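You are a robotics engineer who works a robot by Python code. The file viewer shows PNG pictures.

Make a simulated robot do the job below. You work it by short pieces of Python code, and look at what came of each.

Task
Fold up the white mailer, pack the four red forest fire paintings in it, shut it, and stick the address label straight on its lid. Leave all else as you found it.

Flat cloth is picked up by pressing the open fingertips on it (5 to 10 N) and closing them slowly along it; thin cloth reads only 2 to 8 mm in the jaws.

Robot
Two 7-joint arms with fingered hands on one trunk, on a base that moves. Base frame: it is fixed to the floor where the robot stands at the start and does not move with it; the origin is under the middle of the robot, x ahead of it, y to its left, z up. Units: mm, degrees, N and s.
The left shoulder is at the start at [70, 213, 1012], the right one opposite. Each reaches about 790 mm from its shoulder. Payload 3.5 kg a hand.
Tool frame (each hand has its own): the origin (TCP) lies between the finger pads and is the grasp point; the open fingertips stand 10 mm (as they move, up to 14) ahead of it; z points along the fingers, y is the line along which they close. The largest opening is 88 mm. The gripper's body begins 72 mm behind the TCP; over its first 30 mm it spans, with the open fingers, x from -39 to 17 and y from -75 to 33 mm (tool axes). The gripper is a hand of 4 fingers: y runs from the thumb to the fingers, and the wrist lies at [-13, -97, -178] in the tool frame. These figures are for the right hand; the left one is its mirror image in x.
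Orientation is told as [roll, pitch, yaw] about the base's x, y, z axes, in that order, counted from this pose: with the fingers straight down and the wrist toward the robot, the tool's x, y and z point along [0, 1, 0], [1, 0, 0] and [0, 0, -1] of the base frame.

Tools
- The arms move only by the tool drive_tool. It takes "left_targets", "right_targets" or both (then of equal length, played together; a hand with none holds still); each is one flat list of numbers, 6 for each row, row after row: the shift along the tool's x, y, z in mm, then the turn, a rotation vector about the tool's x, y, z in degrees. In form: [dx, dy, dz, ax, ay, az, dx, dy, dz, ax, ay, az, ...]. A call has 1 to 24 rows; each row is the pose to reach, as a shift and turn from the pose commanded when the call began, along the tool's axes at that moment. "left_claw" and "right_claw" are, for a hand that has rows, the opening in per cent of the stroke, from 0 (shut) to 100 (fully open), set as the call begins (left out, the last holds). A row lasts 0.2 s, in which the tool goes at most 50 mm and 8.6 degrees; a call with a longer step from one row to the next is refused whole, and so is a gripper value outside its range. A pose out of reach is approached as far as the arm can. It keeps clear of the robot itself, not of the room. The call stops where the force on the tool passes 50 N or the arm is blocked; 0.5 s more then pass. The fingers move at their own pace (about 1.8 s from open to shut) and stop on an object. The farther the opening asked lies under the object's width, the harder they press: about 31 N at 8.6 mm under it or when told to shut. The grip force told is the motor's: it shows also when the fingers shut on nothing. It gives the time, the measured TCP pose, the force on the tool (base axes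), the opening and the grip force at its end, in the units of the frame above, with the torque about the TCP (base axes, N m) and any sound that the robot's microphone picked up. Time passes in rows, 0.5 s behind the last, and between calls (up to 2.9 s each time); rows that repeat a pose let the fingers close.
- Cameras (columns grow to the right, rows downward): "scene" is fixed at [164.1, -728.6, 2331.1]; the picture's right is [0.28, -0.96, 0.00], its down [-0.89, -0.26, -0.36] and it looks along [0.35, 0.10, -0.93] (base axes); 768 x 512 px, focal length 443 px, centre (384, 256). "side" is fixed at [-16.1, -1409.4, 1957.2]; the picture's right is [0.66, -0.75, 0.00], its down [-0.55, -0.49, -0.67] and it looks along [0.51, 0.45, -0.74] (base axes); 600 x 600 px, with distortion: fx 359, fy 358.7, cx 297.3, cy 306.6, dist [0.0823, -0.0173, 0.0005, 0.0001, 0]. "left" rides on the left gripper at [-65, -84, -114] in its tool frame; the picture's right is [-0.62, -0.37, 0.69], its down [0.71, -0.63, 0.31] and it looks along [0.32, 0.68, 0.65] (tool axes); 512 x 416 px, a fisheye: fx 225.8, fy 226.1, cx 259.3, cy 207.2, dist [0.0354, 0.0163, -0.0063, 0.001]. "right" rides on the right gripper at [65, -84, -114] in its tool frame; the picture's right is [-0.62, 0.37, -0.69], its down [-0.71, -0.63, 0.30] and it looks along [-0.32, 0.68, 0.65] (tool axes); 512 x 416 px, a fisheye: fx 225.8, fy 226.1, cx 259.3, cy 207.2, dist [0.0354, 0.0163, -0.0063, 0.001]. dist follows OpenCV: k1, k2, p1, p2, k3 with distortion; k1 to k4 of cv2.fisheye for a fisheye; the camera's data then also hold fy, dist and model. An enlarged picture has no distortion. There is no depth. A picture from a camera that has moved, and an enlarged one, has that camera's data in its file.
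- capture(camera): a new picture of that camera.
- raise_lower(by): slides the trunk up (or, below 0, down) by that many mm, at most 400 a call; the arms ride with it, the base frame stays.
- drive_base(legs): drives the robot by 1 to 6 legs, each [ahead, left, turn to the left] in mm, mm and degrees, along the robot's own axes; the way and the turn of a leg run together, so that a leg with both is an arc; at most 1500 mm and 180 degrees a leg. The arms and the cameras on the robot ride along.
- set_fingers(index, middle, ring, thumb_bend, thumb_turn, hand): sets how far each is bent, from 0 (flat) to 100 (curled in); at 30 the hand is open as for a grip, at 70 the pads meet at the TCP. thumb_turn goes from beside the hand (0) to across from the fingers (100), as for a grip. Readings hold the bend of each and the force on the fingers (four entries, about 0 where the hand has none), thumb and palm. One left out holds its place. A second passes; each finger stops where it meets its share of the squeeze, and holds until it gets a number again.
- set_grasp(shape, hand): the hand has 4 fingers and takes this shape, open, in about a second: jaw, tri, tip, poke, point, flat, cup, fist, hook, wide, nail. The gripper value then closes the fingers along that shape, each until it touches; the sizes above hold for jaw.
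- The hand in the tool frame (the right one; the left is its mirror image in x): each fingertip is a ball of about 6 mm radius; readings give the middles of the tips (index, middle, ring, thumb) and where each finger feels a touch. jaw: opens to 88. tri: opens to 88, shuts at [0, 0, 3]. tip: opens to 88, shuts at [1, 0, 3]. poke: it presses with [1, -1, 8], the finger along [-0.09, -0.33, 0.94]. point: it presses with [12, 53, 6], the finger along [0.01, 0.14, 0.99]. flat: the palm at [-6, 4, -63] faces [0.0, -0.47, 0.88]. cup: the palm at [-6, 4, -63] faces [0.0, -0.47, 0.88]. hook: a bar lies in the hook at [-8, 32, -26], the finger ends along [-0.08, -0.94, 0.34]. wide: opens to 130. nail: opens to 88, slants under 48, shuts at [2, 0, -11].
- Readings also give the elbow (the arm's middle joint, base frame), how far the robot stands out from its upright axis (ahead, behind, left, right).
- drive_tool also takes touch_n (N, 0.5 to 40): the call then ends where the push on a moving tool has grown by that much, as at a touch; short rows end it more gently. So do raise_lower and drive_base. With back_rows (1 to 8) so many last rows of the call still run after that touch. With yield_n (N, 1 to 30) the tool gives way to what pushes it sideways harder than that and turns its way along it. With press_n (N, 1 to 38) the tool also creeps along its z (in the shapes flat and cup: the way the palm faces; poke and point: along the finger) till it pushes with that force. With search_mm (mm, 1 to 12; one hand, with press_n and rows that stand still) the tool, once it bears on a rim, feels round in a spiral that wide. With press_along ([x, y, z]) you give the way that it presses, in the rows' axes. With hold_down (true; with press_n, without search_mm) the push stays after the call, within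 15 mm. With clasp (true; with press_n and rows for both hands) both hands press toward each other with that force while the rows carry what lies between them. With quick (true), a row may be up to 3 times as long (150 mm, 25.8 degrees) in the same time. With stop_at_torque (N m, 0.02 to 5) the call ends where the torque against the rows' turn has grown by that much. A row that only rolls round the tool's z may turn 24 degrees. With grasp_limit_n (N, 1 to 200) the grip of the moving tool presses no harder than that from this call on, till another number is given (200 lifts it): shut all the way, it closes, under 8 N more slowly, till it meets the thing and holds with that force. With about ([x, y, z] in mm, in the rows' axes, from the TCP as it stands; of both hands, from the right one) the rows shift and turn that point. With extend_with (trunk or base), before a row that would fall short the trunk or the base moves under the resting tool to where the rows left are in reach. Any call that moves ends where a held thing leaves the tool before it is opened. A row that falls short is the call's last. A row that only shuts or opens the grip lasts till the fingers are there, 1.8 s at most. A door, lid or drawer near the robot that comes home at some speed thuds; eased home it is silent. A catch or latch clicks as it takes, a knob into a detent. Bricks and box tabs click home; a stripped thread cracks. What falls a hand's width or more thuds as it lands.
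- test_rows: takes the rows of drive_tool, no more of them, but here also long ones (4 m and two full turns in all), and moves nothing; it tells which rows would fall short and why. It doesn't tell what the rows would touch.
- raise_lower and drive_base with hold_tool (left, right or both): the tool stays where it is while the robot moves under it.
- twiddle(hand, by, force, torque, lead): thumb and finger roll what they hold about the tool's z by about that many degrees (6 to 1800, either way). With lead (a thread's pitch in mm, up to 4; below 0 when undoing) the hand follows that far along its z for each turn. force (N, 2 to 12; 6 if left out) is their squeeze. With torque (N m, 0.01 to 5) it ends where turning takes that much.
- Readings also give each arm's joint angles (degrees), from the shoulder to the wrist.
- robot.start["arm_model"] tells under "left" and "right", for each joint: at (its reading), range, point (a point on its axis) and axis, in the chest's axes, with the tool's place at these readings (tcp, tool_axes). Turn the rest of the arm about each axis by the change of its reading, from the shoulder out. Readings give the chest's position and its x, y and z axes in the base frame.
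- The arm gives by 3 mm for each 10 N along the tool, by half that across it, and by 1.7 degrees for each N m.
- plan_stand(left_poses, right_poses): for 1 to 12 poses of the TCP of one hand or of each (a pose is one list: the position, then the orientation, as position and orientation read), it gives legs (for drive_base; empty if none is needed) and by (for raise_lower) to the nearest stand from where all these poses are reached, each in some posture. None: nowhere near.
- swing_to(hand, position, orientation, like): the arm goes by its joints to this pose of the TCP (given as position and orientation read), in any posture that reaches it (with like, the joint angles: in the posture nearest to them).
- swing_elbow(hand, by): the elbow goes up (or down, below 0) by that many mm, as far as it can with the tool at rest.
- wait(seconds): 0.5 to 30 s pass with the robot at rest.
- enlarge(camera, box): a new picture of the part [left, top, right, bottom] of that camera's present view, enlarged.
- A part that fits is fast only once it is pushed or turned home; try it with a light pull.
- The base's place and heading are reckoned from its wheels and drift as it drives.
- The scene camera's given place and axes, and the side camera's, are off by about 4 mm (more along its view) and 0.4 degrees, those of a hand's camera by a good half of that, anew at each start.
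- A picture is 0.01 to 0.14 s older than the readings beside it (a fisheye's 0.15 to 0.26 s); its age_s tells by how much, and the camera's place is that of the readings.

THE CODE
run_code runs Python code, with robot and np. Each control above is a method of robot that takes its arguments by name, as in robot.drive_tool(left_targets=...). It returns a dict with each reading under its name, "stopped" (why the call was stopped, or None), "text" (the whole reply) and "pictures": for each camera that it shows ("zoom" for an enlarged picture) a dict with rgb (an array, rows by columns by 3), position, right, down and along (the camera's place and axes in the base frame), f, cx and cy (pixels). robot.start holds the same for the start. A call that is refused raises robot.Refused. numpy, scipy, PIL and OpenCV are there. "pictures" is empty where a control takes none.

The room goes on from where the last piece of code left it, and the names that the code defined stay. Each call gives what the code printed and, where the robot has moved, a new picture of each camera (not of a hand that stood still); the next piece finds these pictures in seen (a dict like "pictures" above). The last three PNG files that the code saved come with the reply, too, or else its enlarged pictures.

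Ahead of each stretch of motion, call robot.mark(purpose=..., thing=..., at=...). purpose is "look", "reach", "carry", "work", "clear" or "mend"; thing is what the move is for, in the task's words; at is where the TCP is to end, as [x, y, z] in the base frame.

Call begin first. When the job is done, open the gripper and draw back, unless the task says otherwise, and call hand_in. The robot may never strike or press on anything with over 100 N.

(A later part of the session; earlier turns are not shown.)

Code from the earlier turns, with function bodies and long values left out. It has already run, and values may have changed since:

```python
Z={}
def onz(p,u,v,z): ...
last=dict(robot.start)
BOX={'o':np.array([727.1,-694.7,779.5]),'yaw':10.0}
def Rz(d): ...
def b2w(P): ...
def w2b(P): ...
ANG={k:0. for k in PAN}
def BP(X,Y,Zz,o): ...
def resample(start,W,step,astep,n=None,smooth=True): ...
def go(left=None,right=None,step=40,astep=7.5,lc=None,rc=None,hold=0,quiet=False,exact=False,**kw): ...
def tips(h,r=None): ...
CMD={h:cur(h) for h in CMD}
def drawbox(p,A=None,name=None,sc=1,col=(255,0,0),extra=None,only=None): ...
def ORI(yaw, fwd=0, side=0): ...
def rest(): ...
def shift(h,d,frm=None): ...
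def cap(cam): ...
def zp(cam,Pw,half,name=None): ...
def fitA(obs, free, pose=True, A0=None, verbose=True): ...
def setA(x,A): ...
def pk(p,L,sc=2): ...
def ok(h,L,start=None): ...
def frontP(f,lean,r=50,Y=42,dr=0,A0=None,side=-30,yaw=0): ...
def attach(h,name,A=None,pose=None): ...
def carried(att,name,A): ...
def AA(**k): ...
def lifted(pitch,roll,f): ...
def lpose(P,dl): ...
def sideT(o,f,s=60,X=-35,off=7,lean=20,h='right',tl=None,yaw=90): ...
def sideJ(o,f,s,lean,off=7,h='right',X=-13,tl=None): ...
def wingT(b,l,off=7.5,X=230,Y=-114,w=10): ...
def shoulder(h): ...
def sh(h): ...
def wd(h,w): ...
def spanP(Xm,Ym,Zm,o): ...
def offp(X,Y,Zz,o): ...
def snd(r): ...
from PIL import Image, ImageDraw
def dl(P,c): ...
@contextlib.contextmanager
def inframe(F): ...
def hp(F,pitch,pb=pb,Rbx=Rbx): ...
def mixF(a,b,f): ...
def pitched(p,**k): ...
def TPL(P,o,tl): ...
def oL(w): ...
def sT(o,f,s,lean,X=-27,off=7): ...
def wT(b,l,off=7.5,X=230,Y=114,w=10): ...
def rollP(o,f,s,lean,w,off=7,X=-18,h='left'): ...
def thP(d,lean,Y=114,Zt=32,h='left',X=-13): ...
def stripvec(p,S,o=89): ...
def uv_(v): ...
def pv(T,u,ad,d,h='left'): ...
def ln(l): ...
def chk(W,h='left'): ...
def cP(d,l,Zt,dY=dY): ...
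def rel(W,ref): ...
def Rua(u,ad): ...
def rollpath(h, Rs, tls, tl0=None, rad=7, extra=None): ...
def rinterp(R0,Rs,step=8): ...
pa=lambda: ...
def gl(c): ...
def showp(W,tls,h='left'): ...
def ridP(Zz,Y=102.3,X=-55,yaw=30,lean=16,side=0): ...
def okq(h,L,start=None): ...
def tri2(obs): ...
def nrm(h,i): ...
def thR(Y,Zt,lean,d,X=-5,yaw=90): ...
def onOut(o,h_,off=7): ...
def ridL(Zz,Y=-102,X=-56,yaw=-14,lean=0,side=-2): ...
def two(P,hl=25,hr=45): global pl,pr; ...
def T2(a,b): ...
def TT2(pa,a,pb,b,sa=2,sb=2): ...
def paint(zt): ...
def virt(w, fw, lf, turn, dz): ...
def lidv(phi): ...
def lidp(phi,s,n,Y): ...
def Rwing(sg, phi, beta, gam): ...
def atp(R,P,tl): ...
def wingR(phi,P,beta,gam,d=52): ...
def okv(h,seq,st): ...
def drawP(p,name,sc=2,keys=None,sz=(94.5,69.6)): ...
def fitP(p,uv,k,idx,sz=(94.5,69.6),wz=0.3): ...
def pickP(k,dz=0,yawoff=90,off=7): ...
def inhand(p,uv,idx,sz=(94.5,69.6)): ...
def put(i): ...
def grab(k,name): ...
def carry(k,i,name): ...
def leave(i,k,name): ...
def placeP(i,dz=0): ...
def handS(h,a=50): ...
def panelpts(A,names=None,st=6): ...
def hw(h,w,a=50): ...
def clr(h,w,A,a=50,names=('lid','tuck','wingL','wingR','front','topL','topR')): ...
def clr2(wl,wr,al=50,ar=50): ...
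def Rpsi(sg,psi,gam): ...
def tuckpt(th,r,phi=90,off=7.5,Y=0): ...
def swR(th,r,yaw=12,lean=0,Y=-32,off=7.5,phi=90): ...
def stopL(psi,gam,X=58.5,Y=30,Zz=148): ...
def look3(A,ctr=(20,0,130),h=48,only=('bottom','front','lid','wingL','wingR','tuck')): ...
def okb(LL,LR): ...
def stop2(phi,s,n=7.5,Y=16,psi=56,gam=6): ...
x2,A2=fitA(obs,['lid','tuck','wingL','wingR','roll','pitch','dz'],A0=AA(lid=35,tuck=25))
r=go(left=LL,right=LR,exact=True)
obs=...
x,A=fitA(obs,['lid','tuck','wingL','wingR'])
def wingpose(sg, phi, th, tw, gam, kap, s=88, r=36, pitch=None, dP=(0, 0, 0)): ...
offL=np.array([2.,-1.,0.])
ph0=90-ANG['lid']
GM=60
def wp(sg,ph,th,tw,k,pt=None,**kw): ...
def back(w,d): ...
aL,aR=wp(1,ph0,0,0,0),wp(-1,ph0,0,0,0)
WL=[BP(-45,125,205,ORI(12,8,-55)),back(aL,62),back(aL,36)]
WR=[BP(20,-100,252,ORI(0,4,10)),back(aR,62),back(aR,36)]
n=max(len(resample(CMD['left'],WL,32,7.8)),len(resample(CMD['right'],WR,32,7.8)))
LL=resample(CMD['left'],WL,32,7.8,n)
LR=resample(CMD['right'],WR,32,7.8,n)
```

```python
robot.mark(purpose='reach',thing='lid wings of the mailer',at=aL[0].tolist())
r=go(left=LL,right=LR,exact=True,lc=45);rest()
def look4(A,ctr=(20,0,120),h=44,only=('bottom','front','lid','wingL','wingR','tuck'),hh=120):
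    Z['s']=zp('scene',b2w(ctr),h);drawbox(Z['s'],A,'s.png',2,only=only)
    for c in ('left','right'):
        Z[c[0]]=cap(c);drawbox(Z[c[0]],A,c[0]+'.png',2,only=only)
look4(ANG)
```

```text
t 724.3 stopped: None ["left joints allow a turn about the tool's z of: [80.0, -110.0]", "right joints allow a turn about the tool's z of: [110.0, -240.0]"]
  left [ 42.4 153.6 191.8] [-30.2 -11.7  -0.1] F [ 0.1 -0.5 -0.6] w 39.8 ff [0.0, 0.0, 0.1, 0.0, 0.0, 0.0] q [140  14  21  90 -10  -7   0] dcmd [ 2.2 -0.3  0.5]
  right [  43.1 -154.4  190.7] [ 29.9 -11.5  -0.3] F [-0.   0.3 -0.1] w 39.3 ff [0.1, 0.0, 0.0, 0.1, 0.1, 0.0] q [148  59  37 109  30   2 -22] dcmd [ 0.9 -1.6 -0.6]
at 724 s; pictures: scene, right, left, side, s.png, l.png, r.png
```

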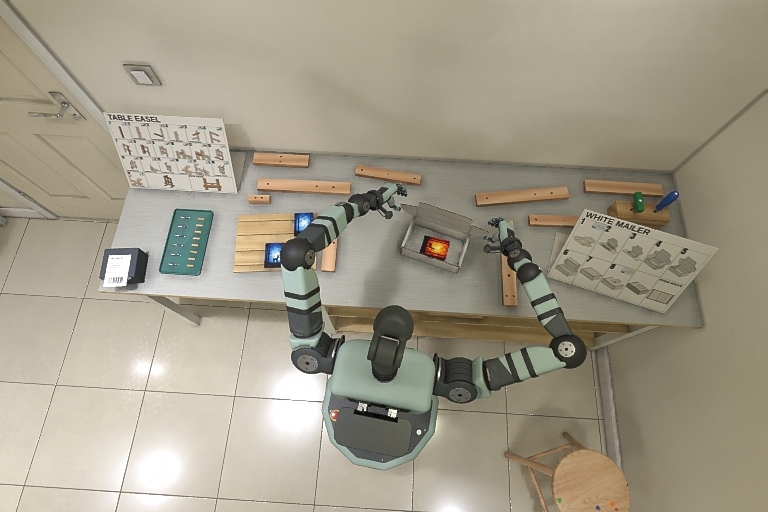

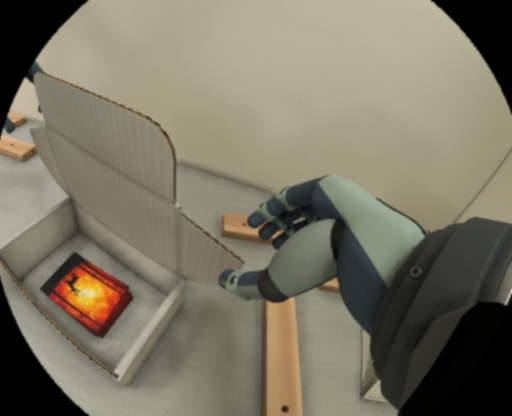

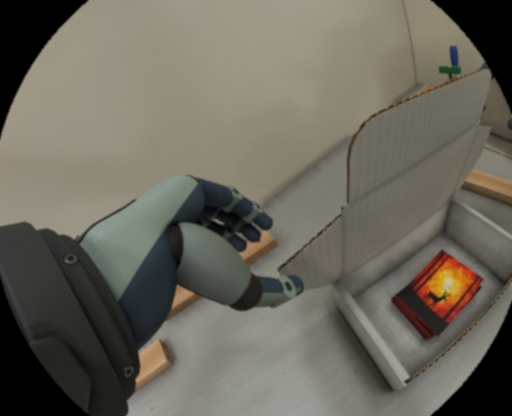

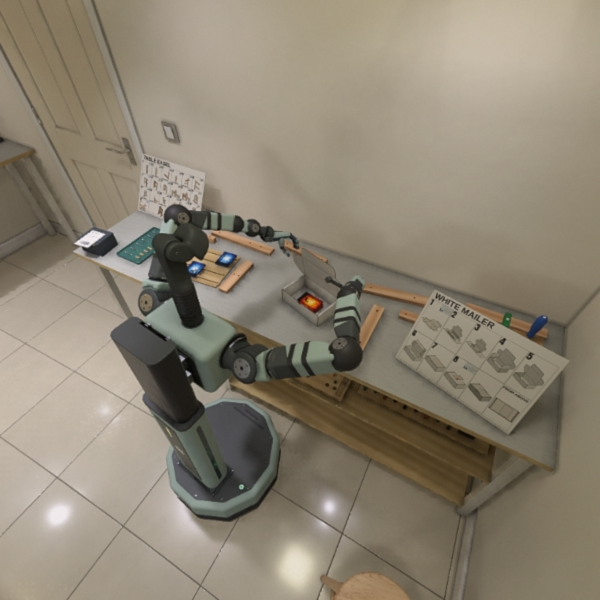

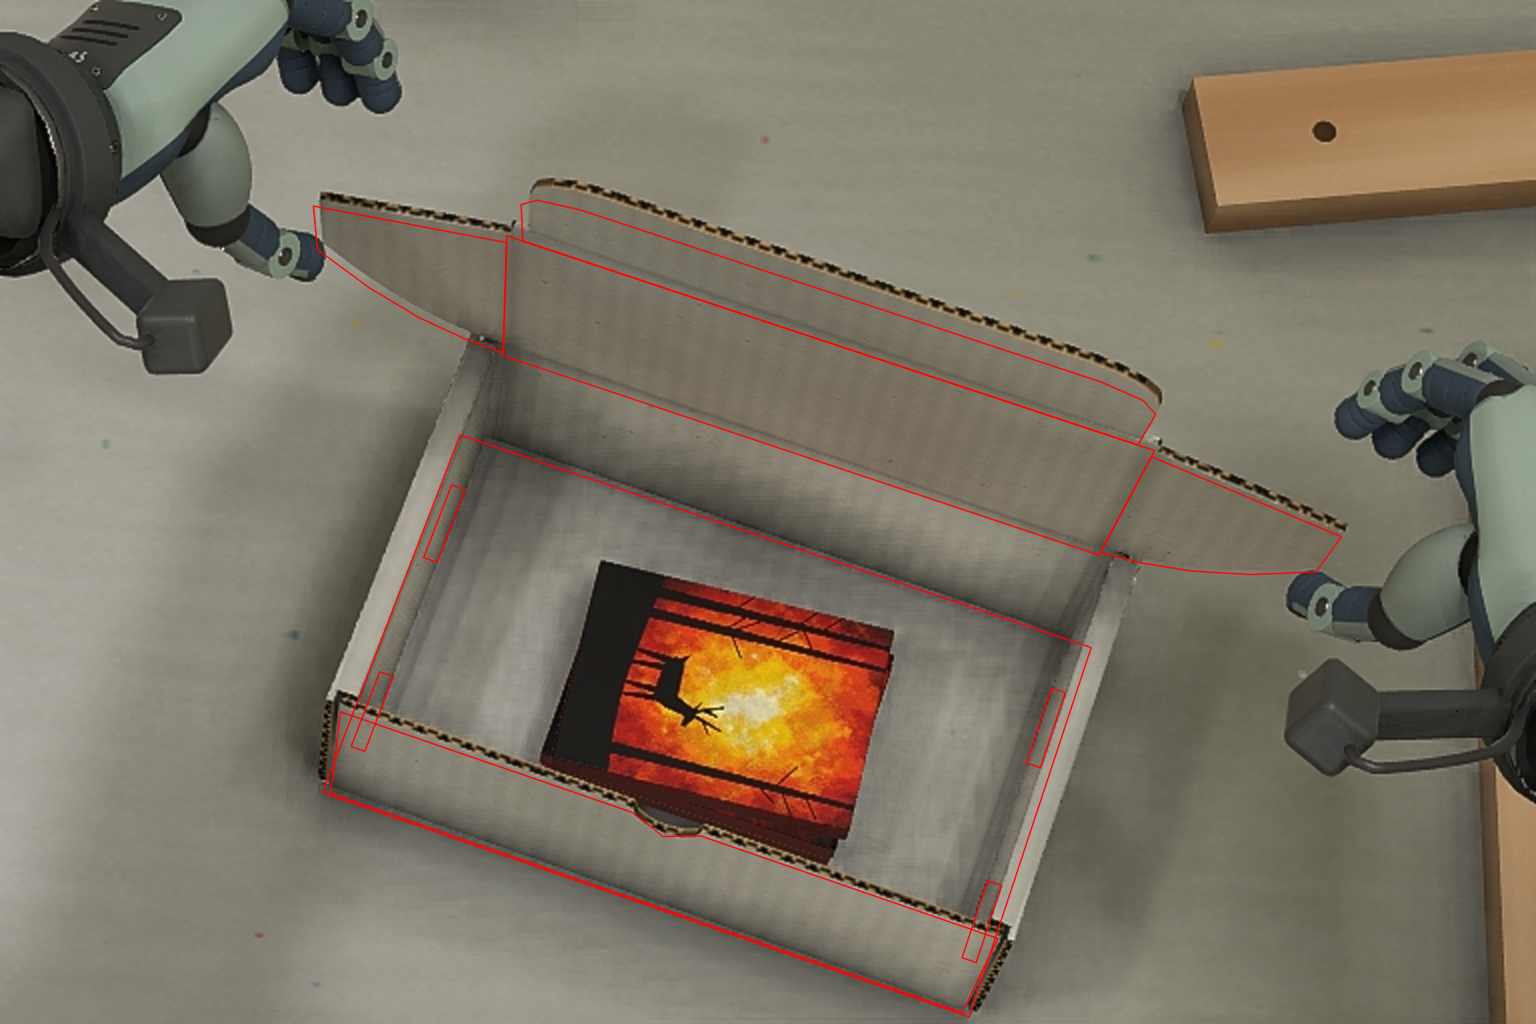

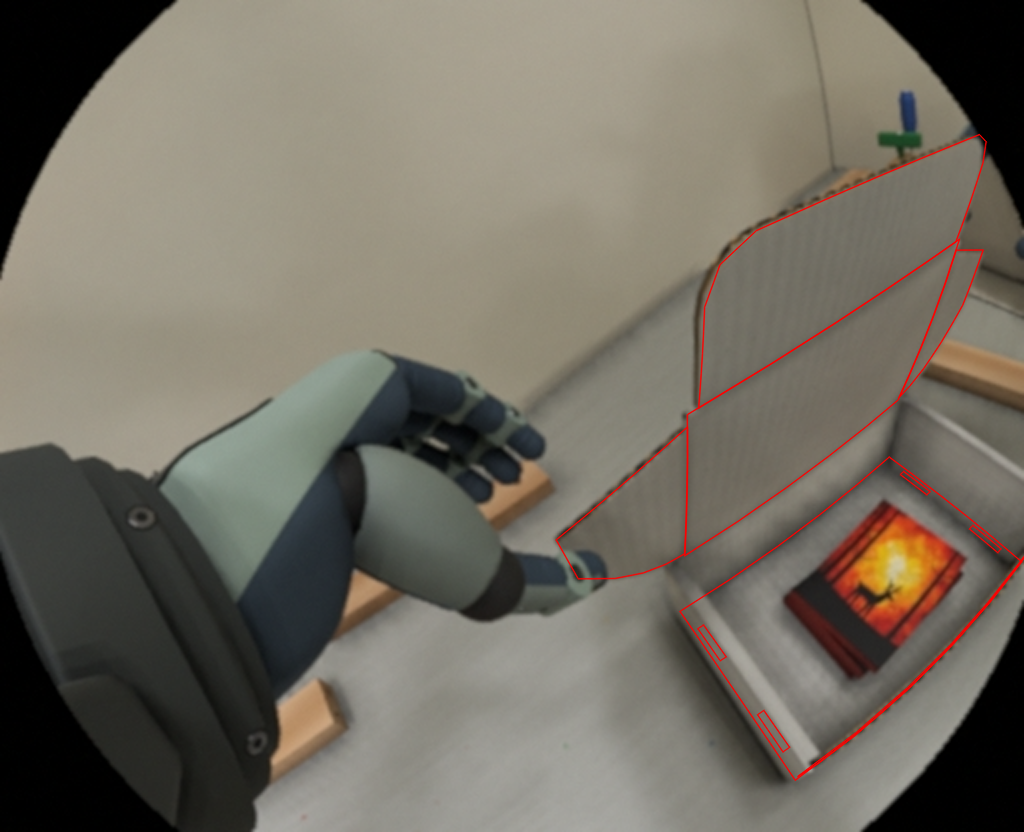

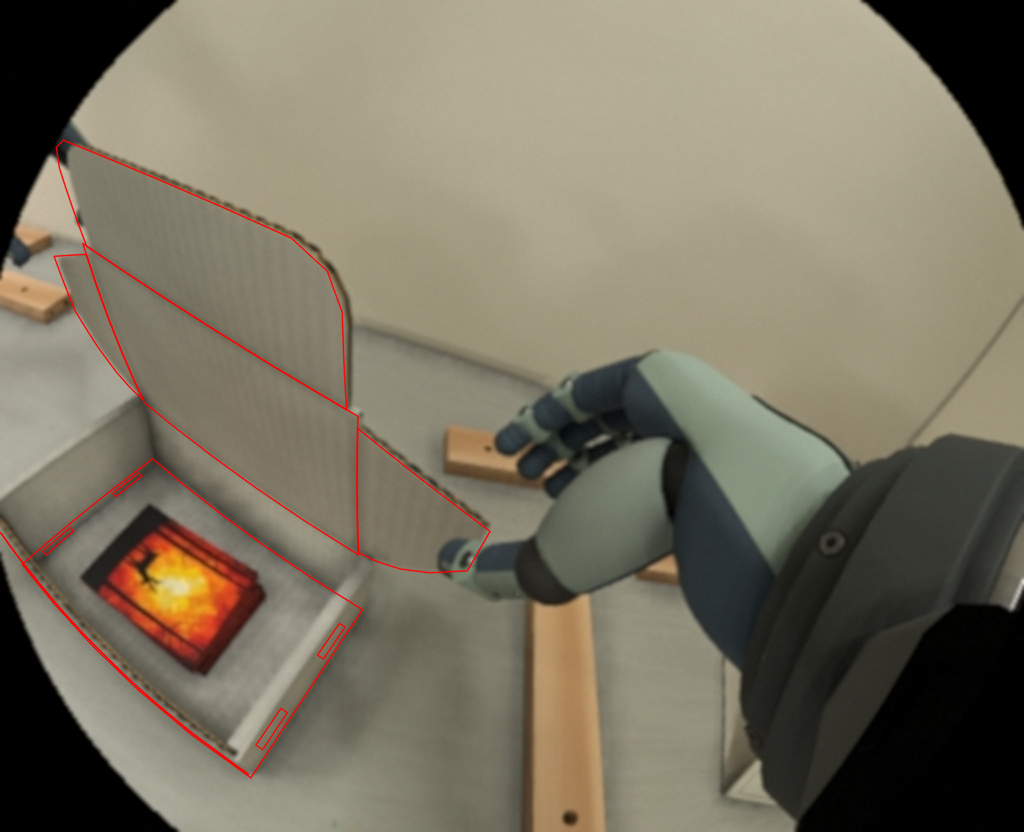

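```python
print([np.round(w2b(onz(Z['s'],(u+.5)/2-.5,(v+.5)/2-.5,841)).ravel(),1) for u,v in ((601,561),(894,631),(846,824),(551,754))])
BOX['o'][:2]+=Rz(BOX['yaw'])[:2,0]*1.5;offL=np.array([1.,0,0])
aL,aR=wp(1,ph0,1.5,0,0),wp(-1,ph0,0,0,0)
r=go(left=[back(aL,d) for d in (20,7,0)],right=[back(aR,d) for d in (20,7,0)],exact=True,lc=20,rc=20,grasp_limit_n=12,quiet=True);assert not r['stopped']
r=go(left=[aL],right=[aR],exact=True,lc=0,rc=0,grasp_limit_n=12);print(last['left_touch'],last['right_touch'])
assert min(last['left_finger forces'][4],last['right_finger forces'][4])>4
TW=[(6,8,0),(14,16,0),(23,24,1),(32,32,2),(42,40,3),(52,46,5),(62,52,6),(72,57,8),(82,62,9),(91,66,10)]
LL=[wp(1,ph0,*t_,dP=(0,0,-0.5)) for t_ in TW];LR=[wp(-1,ph0,*t_,dP=(0,0,-0.5)) for t_ in TW];t_=okb(LL,LR);print(t_);assert t_==['every row is in reach']
robot.mark(purpose='work',thing='lid wings of the mailer (fold them in)',at=LL[-1][0].tolist())
r=go(left=LL,right=LR,exact=True);print(last['left_touch'],last['right_touch'],last['left_fingertips'],last['right_fingertips'],snd(r))
look4(AA(wingL=91,wingR=91))
```

```text
[array([22.6, 47.8, 41.2]), array([ 32.1, -46. ,  41.2]), array([-35.1, -51.4,  41.2]), array([-45.1,  41.5,  41.2])]
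t 728.2 stopped: None ["left joints allow a turn about the tool's z of: [80.0, -110.0]", "right joints allow a turn about the tool's z of: [110.0, -230.0]"]
  left [ 45.8 134.3 161.5] [-30.1 -11.3   0. ] F [0.3 1.  1.2] w 0.1 ff [8.8, 1.7, 1.6, 0.0, 10.8, 0.0] q [136  12  22  90 -10  -3   0] dcmd [-0.7 -0.5  0.9]
  right [  48.9 -138.4  160.3] [ 29.9 -11.6   0.3] F [ 0.8 -0.1 -1.1] w 0.0 ff [6.4, 3.4, 1.8, 0.0, 12.0, 0.0] q [142  56  37 109  25   6 -22] dcmd [ 0.4 -3.5 -0.5]
[[-7.2, 0.5, 4.5], [7.8, -1.2, 4.0], [22.8, -2.8, 0.3], [0.3, -2.4, 2.9]] [[5.2, 2.3, 3.9], [-8.4, 1.3, 4.0], [-22.4, -1.1, 1.6], [0.1, -1.0, 3.1]]
['every row is in reach']
t 730.7 stopped: None ["left joints allow a turn about the tool's z of: [260.0, -150.0]", "right joints allow a turn about the tool's z of: [160.0, -40.0]"]
  left [  7.2 102.6 154. ] [-40.3   2.8  60.6] F [ 0.9  7.2 -0.2] w 0.1 ff [19.6, 0.6, 0.1, 0.0, 12.9, 0.0] q [143  -9  41 100  47   3  78] dcmd [-4.   4.7  1.1]
  right [  11.1 -102.9  154.5] [ 40.5   2.5 -60.4] F [-0.4 -7.1  1.4] w 0.0 ff [13.8, 5.2, 0.2, 0.0, 12.3, 0.0] q [140  20  46 117  72  14  82] dcmd [-1.2 -5.   1.6]
[[-8.9, 3.4, 4.8], [8.1, -2.6, 3.8], None, [-2.2, -3.9, 1.1]] [[4.7, 5.4, 5.2], [-6.1, 2.9, 7.6], None, [-0.6, -0.9, 0.5]] [[-8.3, 6.5, 3.9], [8.9, 2.7, 2.1], [23.2, -1.6, -0.6], [-3.2, -7.6, 1.4]] [[4.0, 7.3, 4.6], [-9.5, 4.9, 3.2], [-22.8, 1.5, -1.7], [1.2, -4.6, 2.1]] []
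at 731 s; pictures: scene, right, left, side, s.png, l.png, r.png
```

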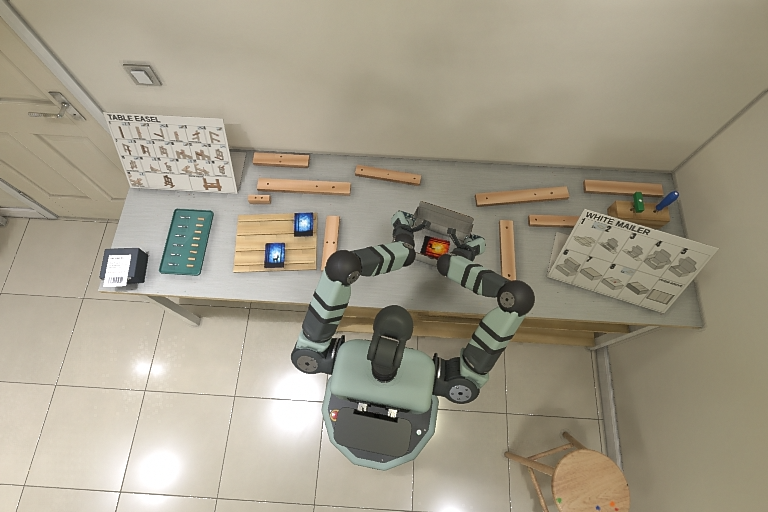

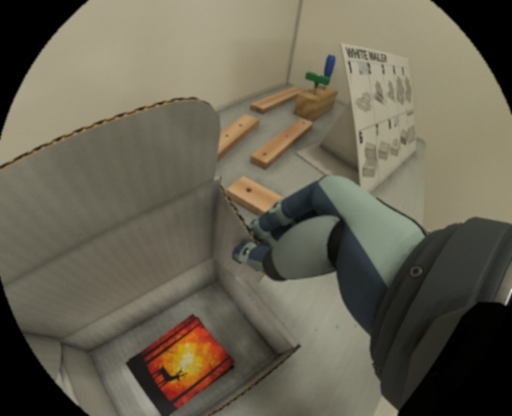

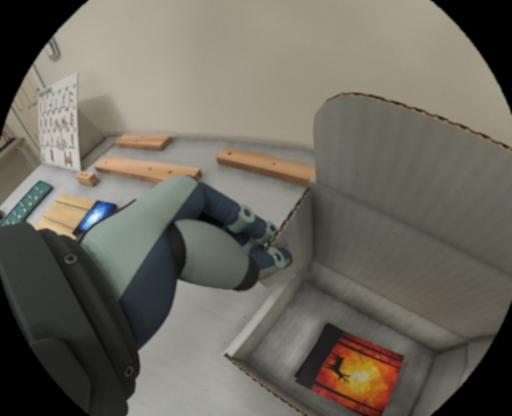

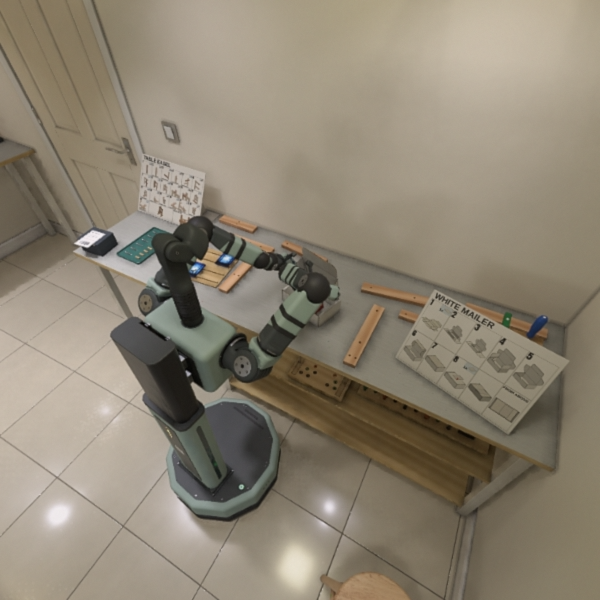

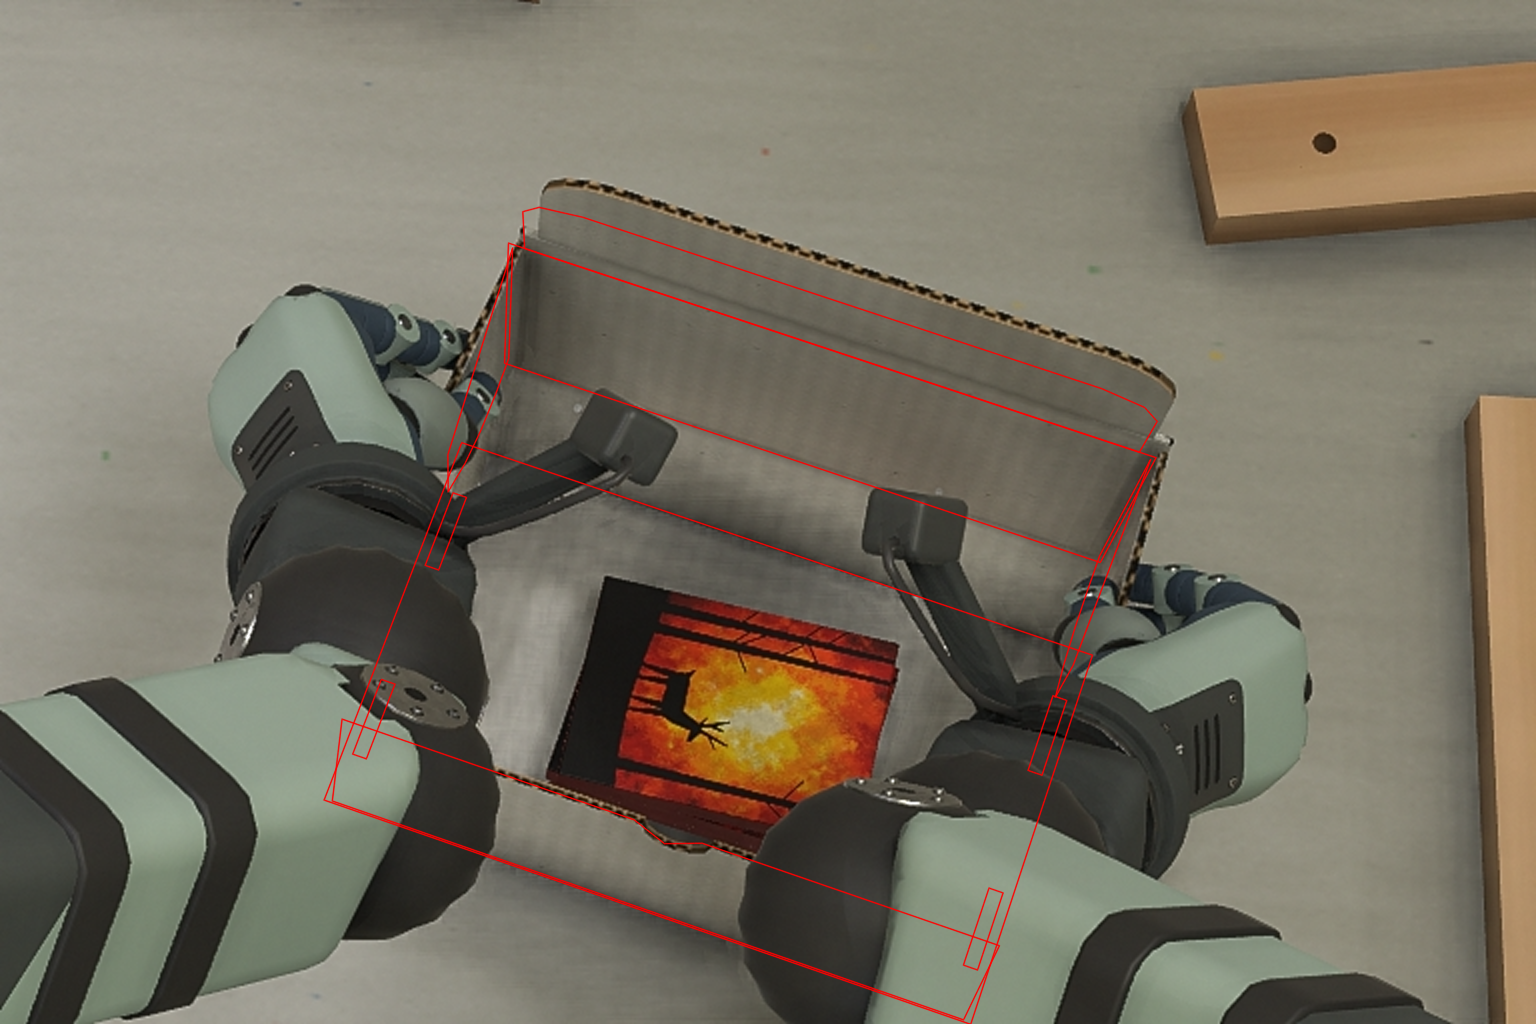

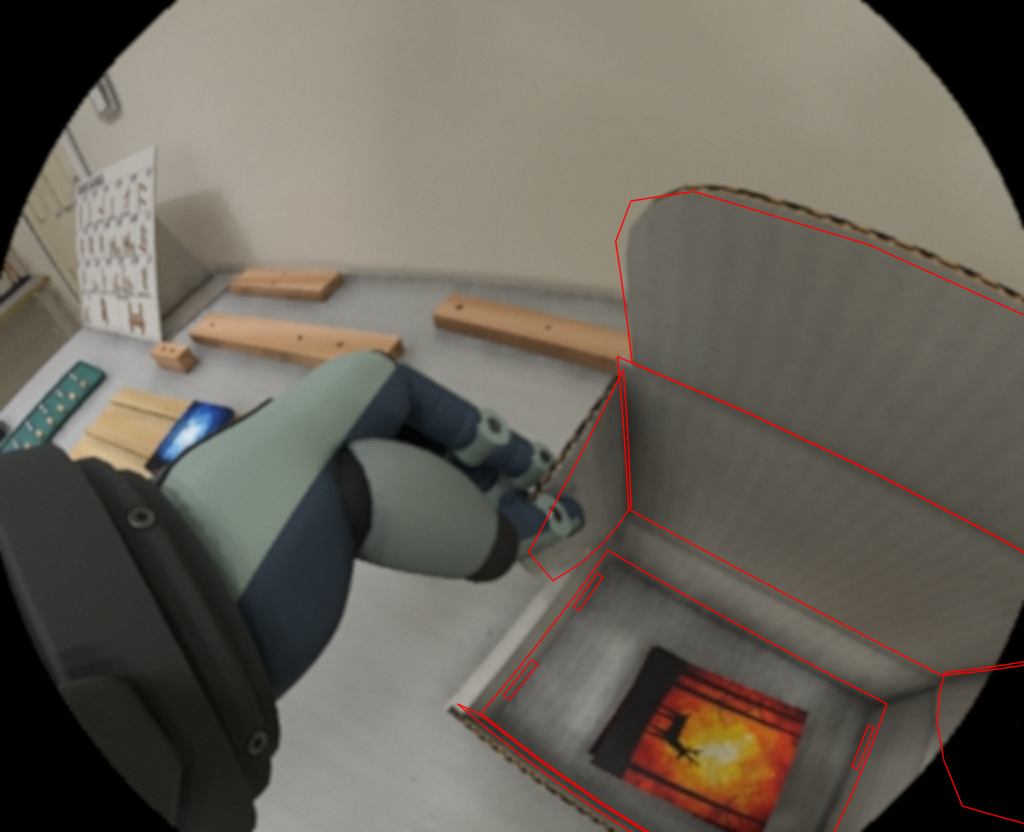

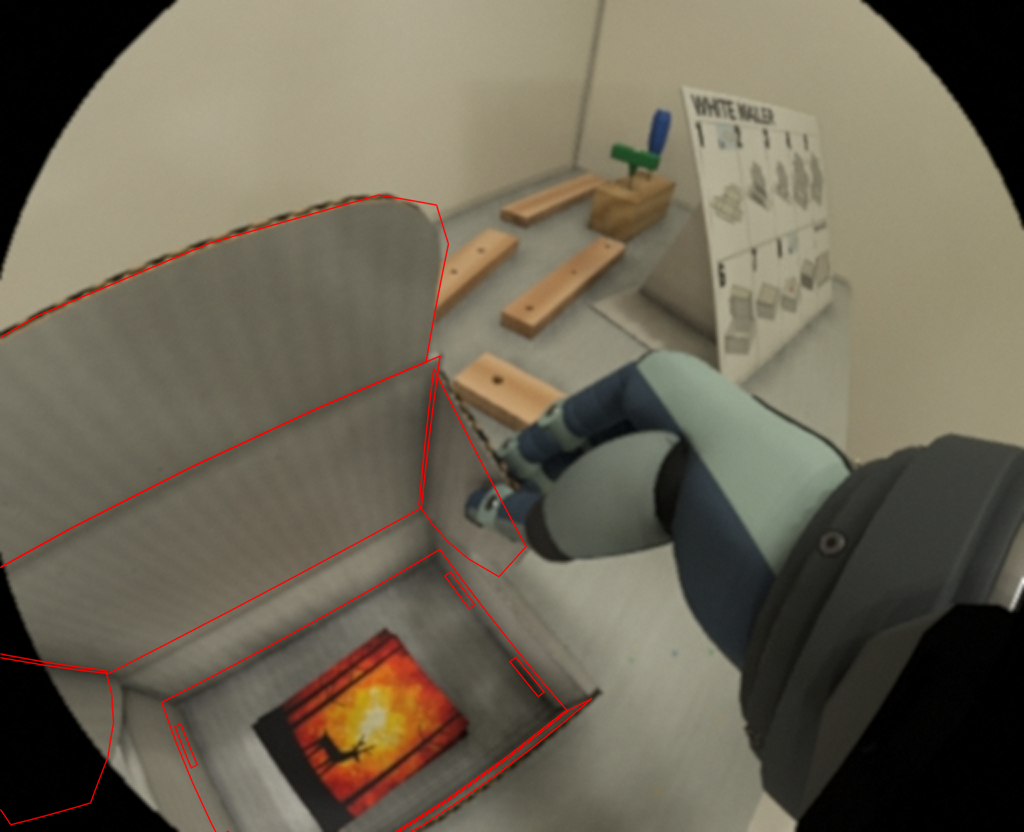

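```python
def wq(ph,dy,dz=0,tw=68,s=91):
    pt=ph0-(ph0-ph)*0.3
    return (wingpose(1,ph,91,tw,GM,10,s=s,r=36,pitch=pt,dP=(0,-dy-0.7,dz)),wingpose(-1,ph,91,tw,GM,10,s=s,r=36,pitch=pt,dP=(0,dy-0.3,dz)))
Q=[wq(ph0,2,-0.5,67),wq(ph0-2,4,-1),wq(73,4.5,-1.5),wq(69,4.5,-1.5)]
Q2=[wq(ph,4.5,-2) for ph in (64,58,52,46,41)]
t_=okb([q[0] for q in Q+Q2],[q[1] for q in Q+Q2]);print(t_,[clr2(q[0],q[1],7,7) for q in Q+Q2]);assert t_==['every row is in reach']
robot.mark(purpose='work',thing='lid of the mailer (lower it, wings inside the walls)',at=Q2[-1][0][0].tolist())
r=go(left=[q[0] for q in Q],right=[q[1] for q in Q],exact=True,grasp_limit_n=7);print(last['left_touch'],last['right_touch'],snd(r))
A_=AA(wingL=91,wingR=91,lid=21)
Z['s']=zp('scene',b2w([20,0,110]),42);drawbox(Z['s'],A_,'s.png',2,only=('front','lid','wingL','wingR'))
for c,sg in (('left',1),('right',-1)):
    Z[c[0]]=zp(c,b2w([10,sg*95,105]),75);drawbox(Z[c[0]],A_,c[0]+'.png',2,only=('lid','wingL','wingR','topL','topR'))
```

```text
['every row is in reach'] [23, 18, 17, 17, 17, 17, 17, 17, 17]
t 732.1 stopped: None ["left joints allow a turn about the tool's z of: [80.0, -170.0]", "right joints allow a turn about the tool's z of: [150.0, -50.0]"]
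  left [ -3.   96.2 144.3] [-43.2   1.7  61.9] F [-1.3  5.2  3.7] w 0.1 ff [12.0, 0.4, 0.1, 0.0, 7.2, 0.0] q [143 -11  42 104  50   8  86] dcmd [-1.3  3.6  2.4]
  right [ -2.1 -98.4 145.2] [ 43.1   1.6 -62.3] F [-1.4 -5.4  1.5] w 0.0 ff [11.9, 1.3, 0.1, 0.0, 7.4, 0.0] q [141  14  43 121  71  16  93] dcmd [-1.4 -4.8  3.3]
[[-4.6, 4.2, 7.1], [6.2, -0.6, 4.2], None, [0.6, -5.1, -2.3]] [[6.3, 6.4, 5.7], [-7.3, 1.6, 6.5], None, [-0.9, -1.3, -1.8]] []
at 732 s; pictures: scene, right, left, side, s.png, l.png, r.png
```

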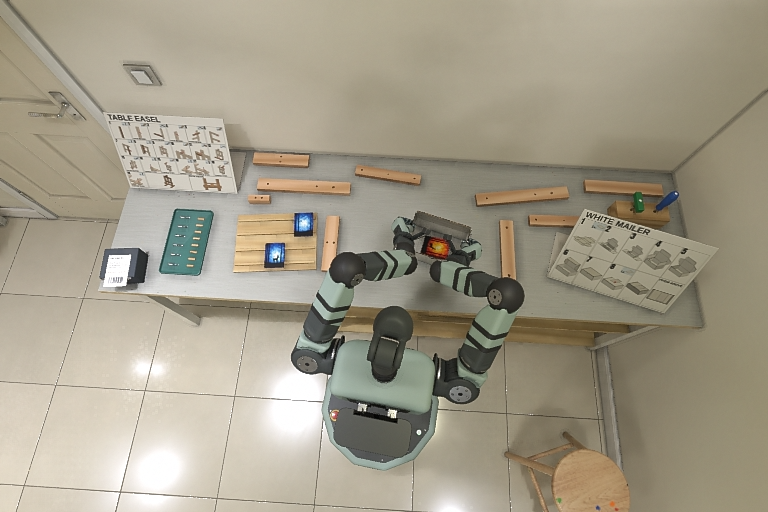

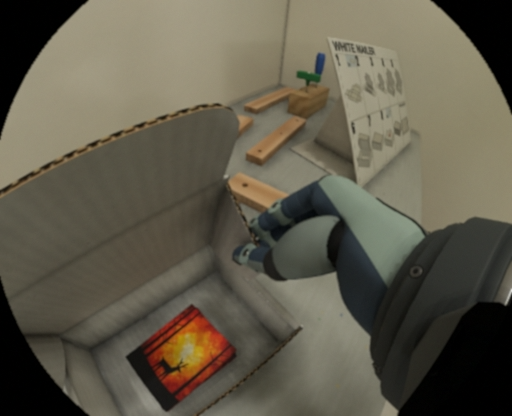

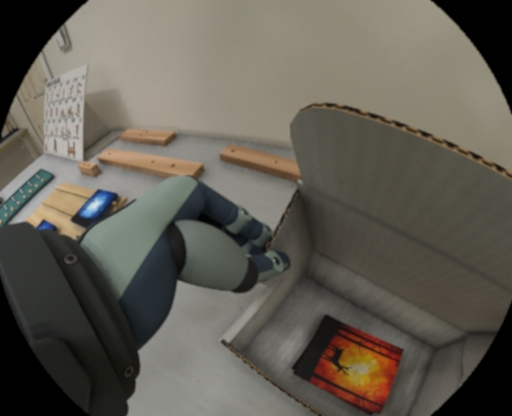

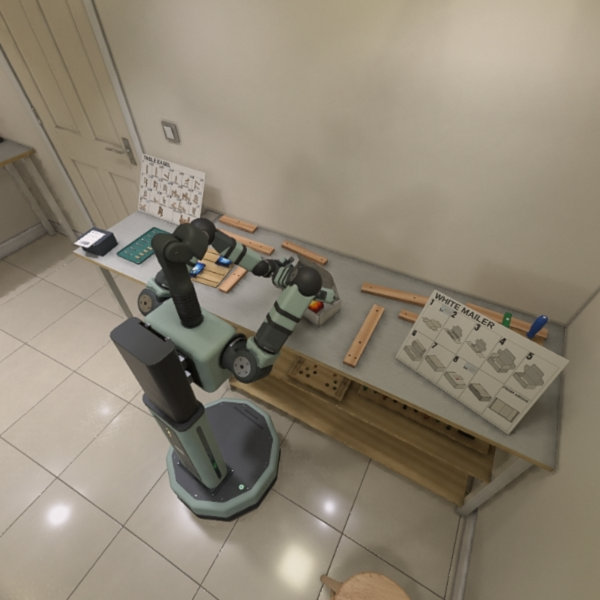

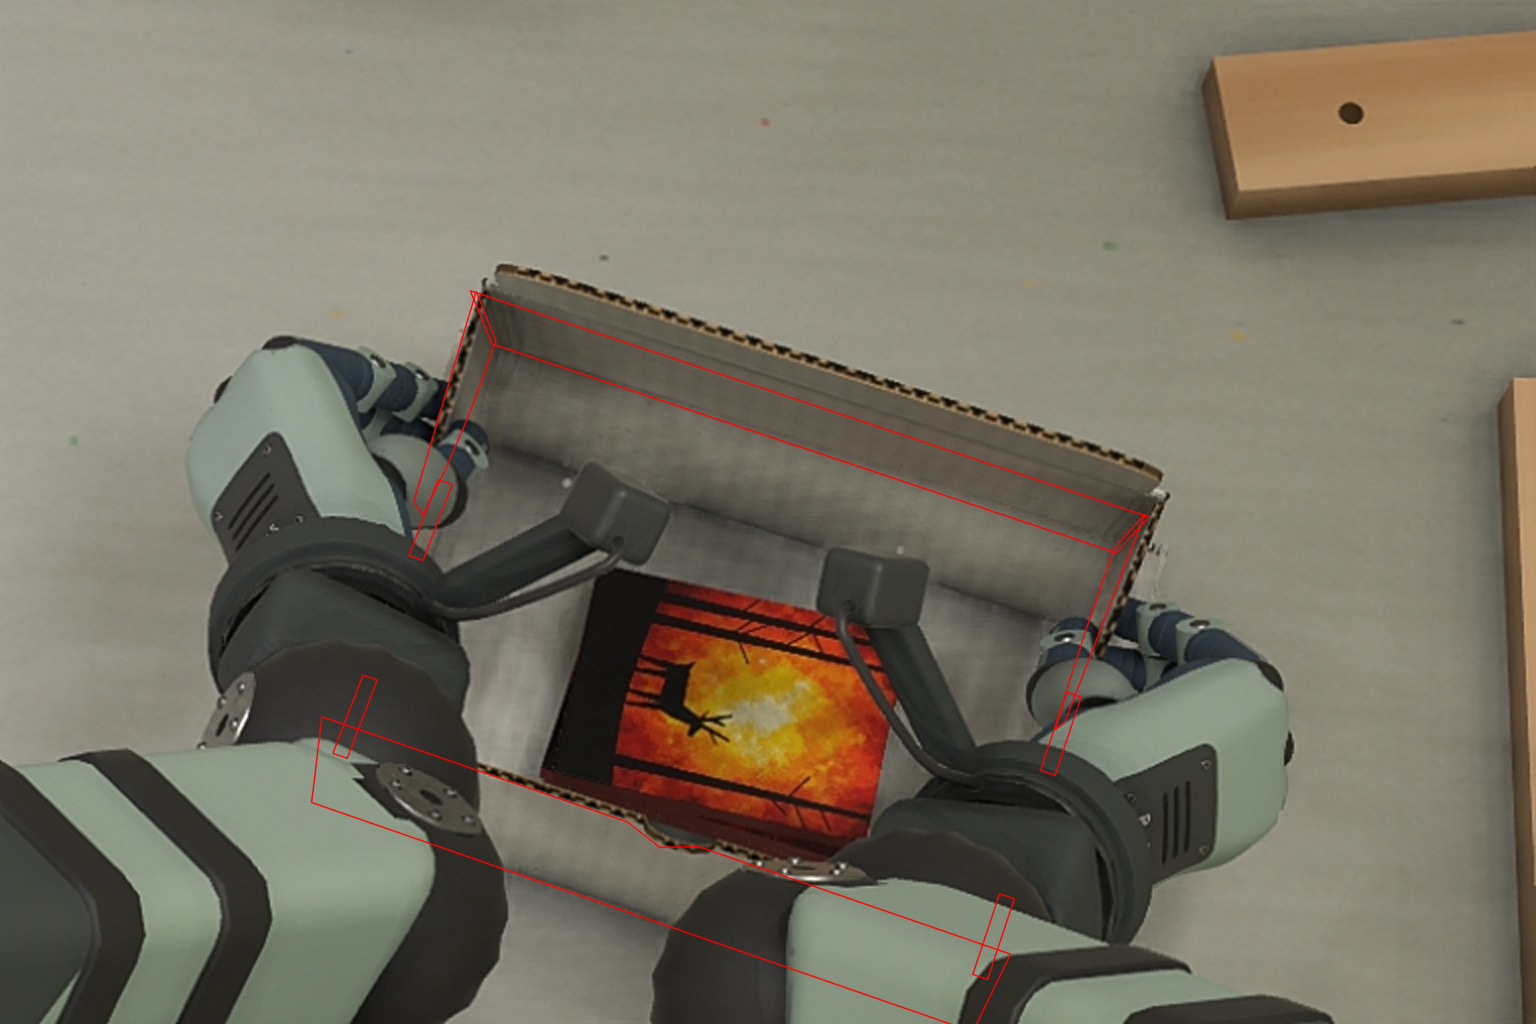

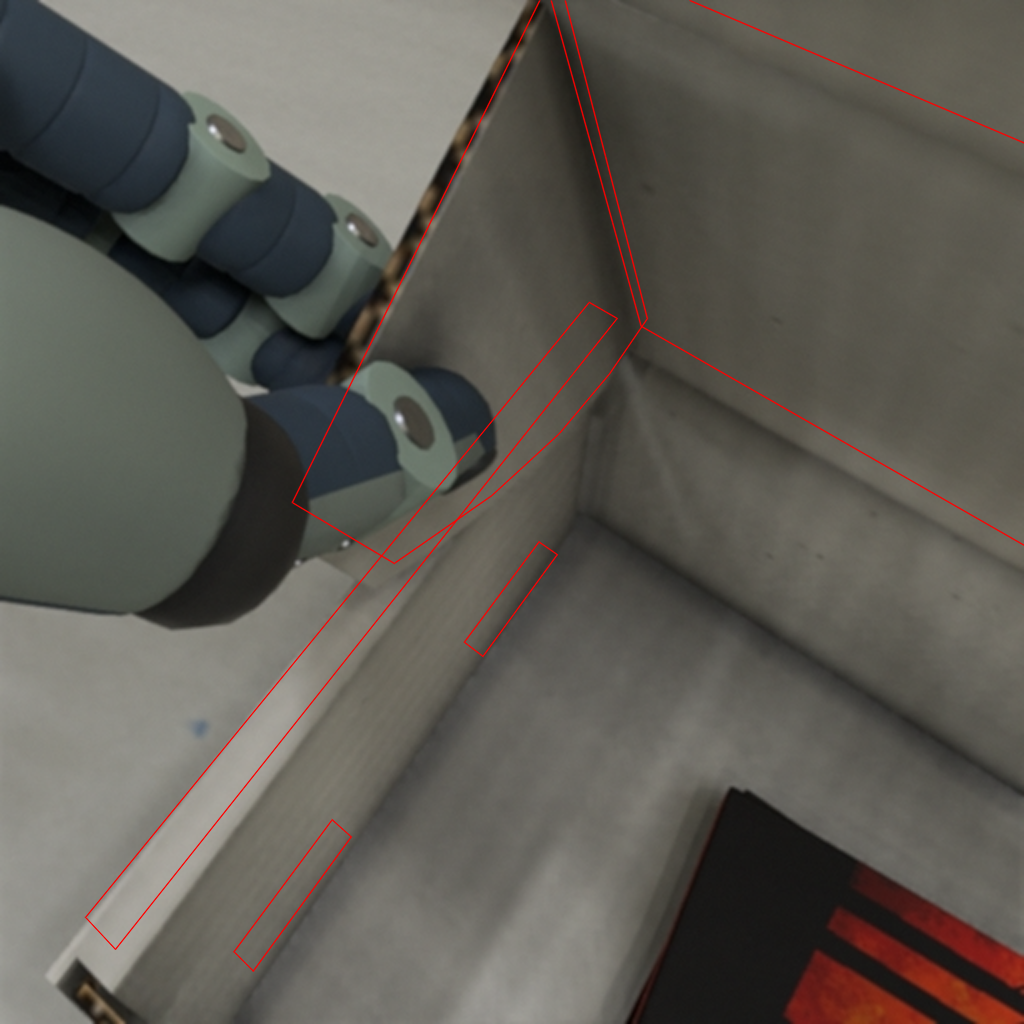

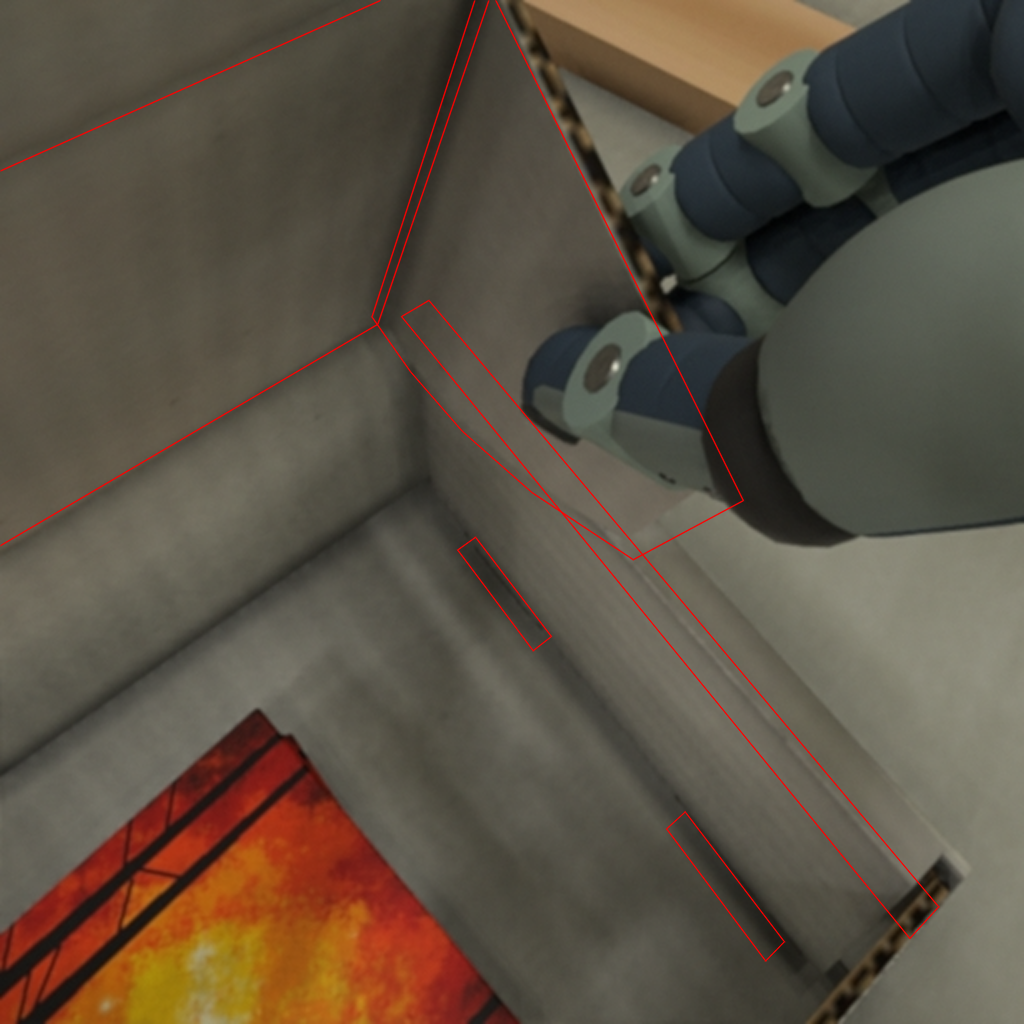

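```python
Q2=[wq(ph,5.3,-2) for ph in (65,61,57,53)]
r=go(left=[q[0] for q in Q2],right=[q[1] for q in Q2],exact=True);print(last['left_touch'],last['right_touch'],snd(r))
A_=AA(wingL=91,wingR=91,lid=36)
Z['s']=zp('scene',b2w([10,0,100]),42);drawbox(Z['s'],A_,'s.png',2,only=('front','lid','wingL','wingR'))
for c,sg in (('left',1),('right',-1)):
    Z[c[0]]=zp(c,b2w([0,sg*95,85]),65,c[0]+'.png');Image.fromarray(Z[c[0]]['rgb'].astype(np.uint8)).resize((1024,1024),Image.BICUBIC).save(c[0]+'.png')
```

```text
t 734.0 stopped: None ["left joints allow a turn about the tool's z of: [50.0, 0.0]", "right joints allow a turn about the tool's z of: [0.0, -110.0]"]
  left [-21.1  94.3 124.3] [-47.7  -0.5  62.3] F [-1.3  5.7  3. ] w 0.1 ff [14.5, 0.0, 0.0, 0.0, 8.8, 0.0] q [125  -1  61 107  77  28  87] dcmd [-1.9  2.5  4.1]
  right [-18.5 -95.2 123.5] [ 47.6  -0.8 -62.3] F [-0.9 -6.   4.4] w 0.0 ff [12.8, 0.9, 0.1, 0.0, 8.0, 0.0] q [140   6  39 128  71  23 109] dcmd [-0.4 -2.3  3.3]
[[-7.1, 2.7, 6.1], None, None, [1.6, -7.0, -4.1]] [[7.3, 8.3, 5.2], [-7.5, 0.3, 4.5], None, [-1.8, -3.6, -3.8]] []
at 734 s; pictures: scene, right, left, side, s.png, l.png, r.png
```

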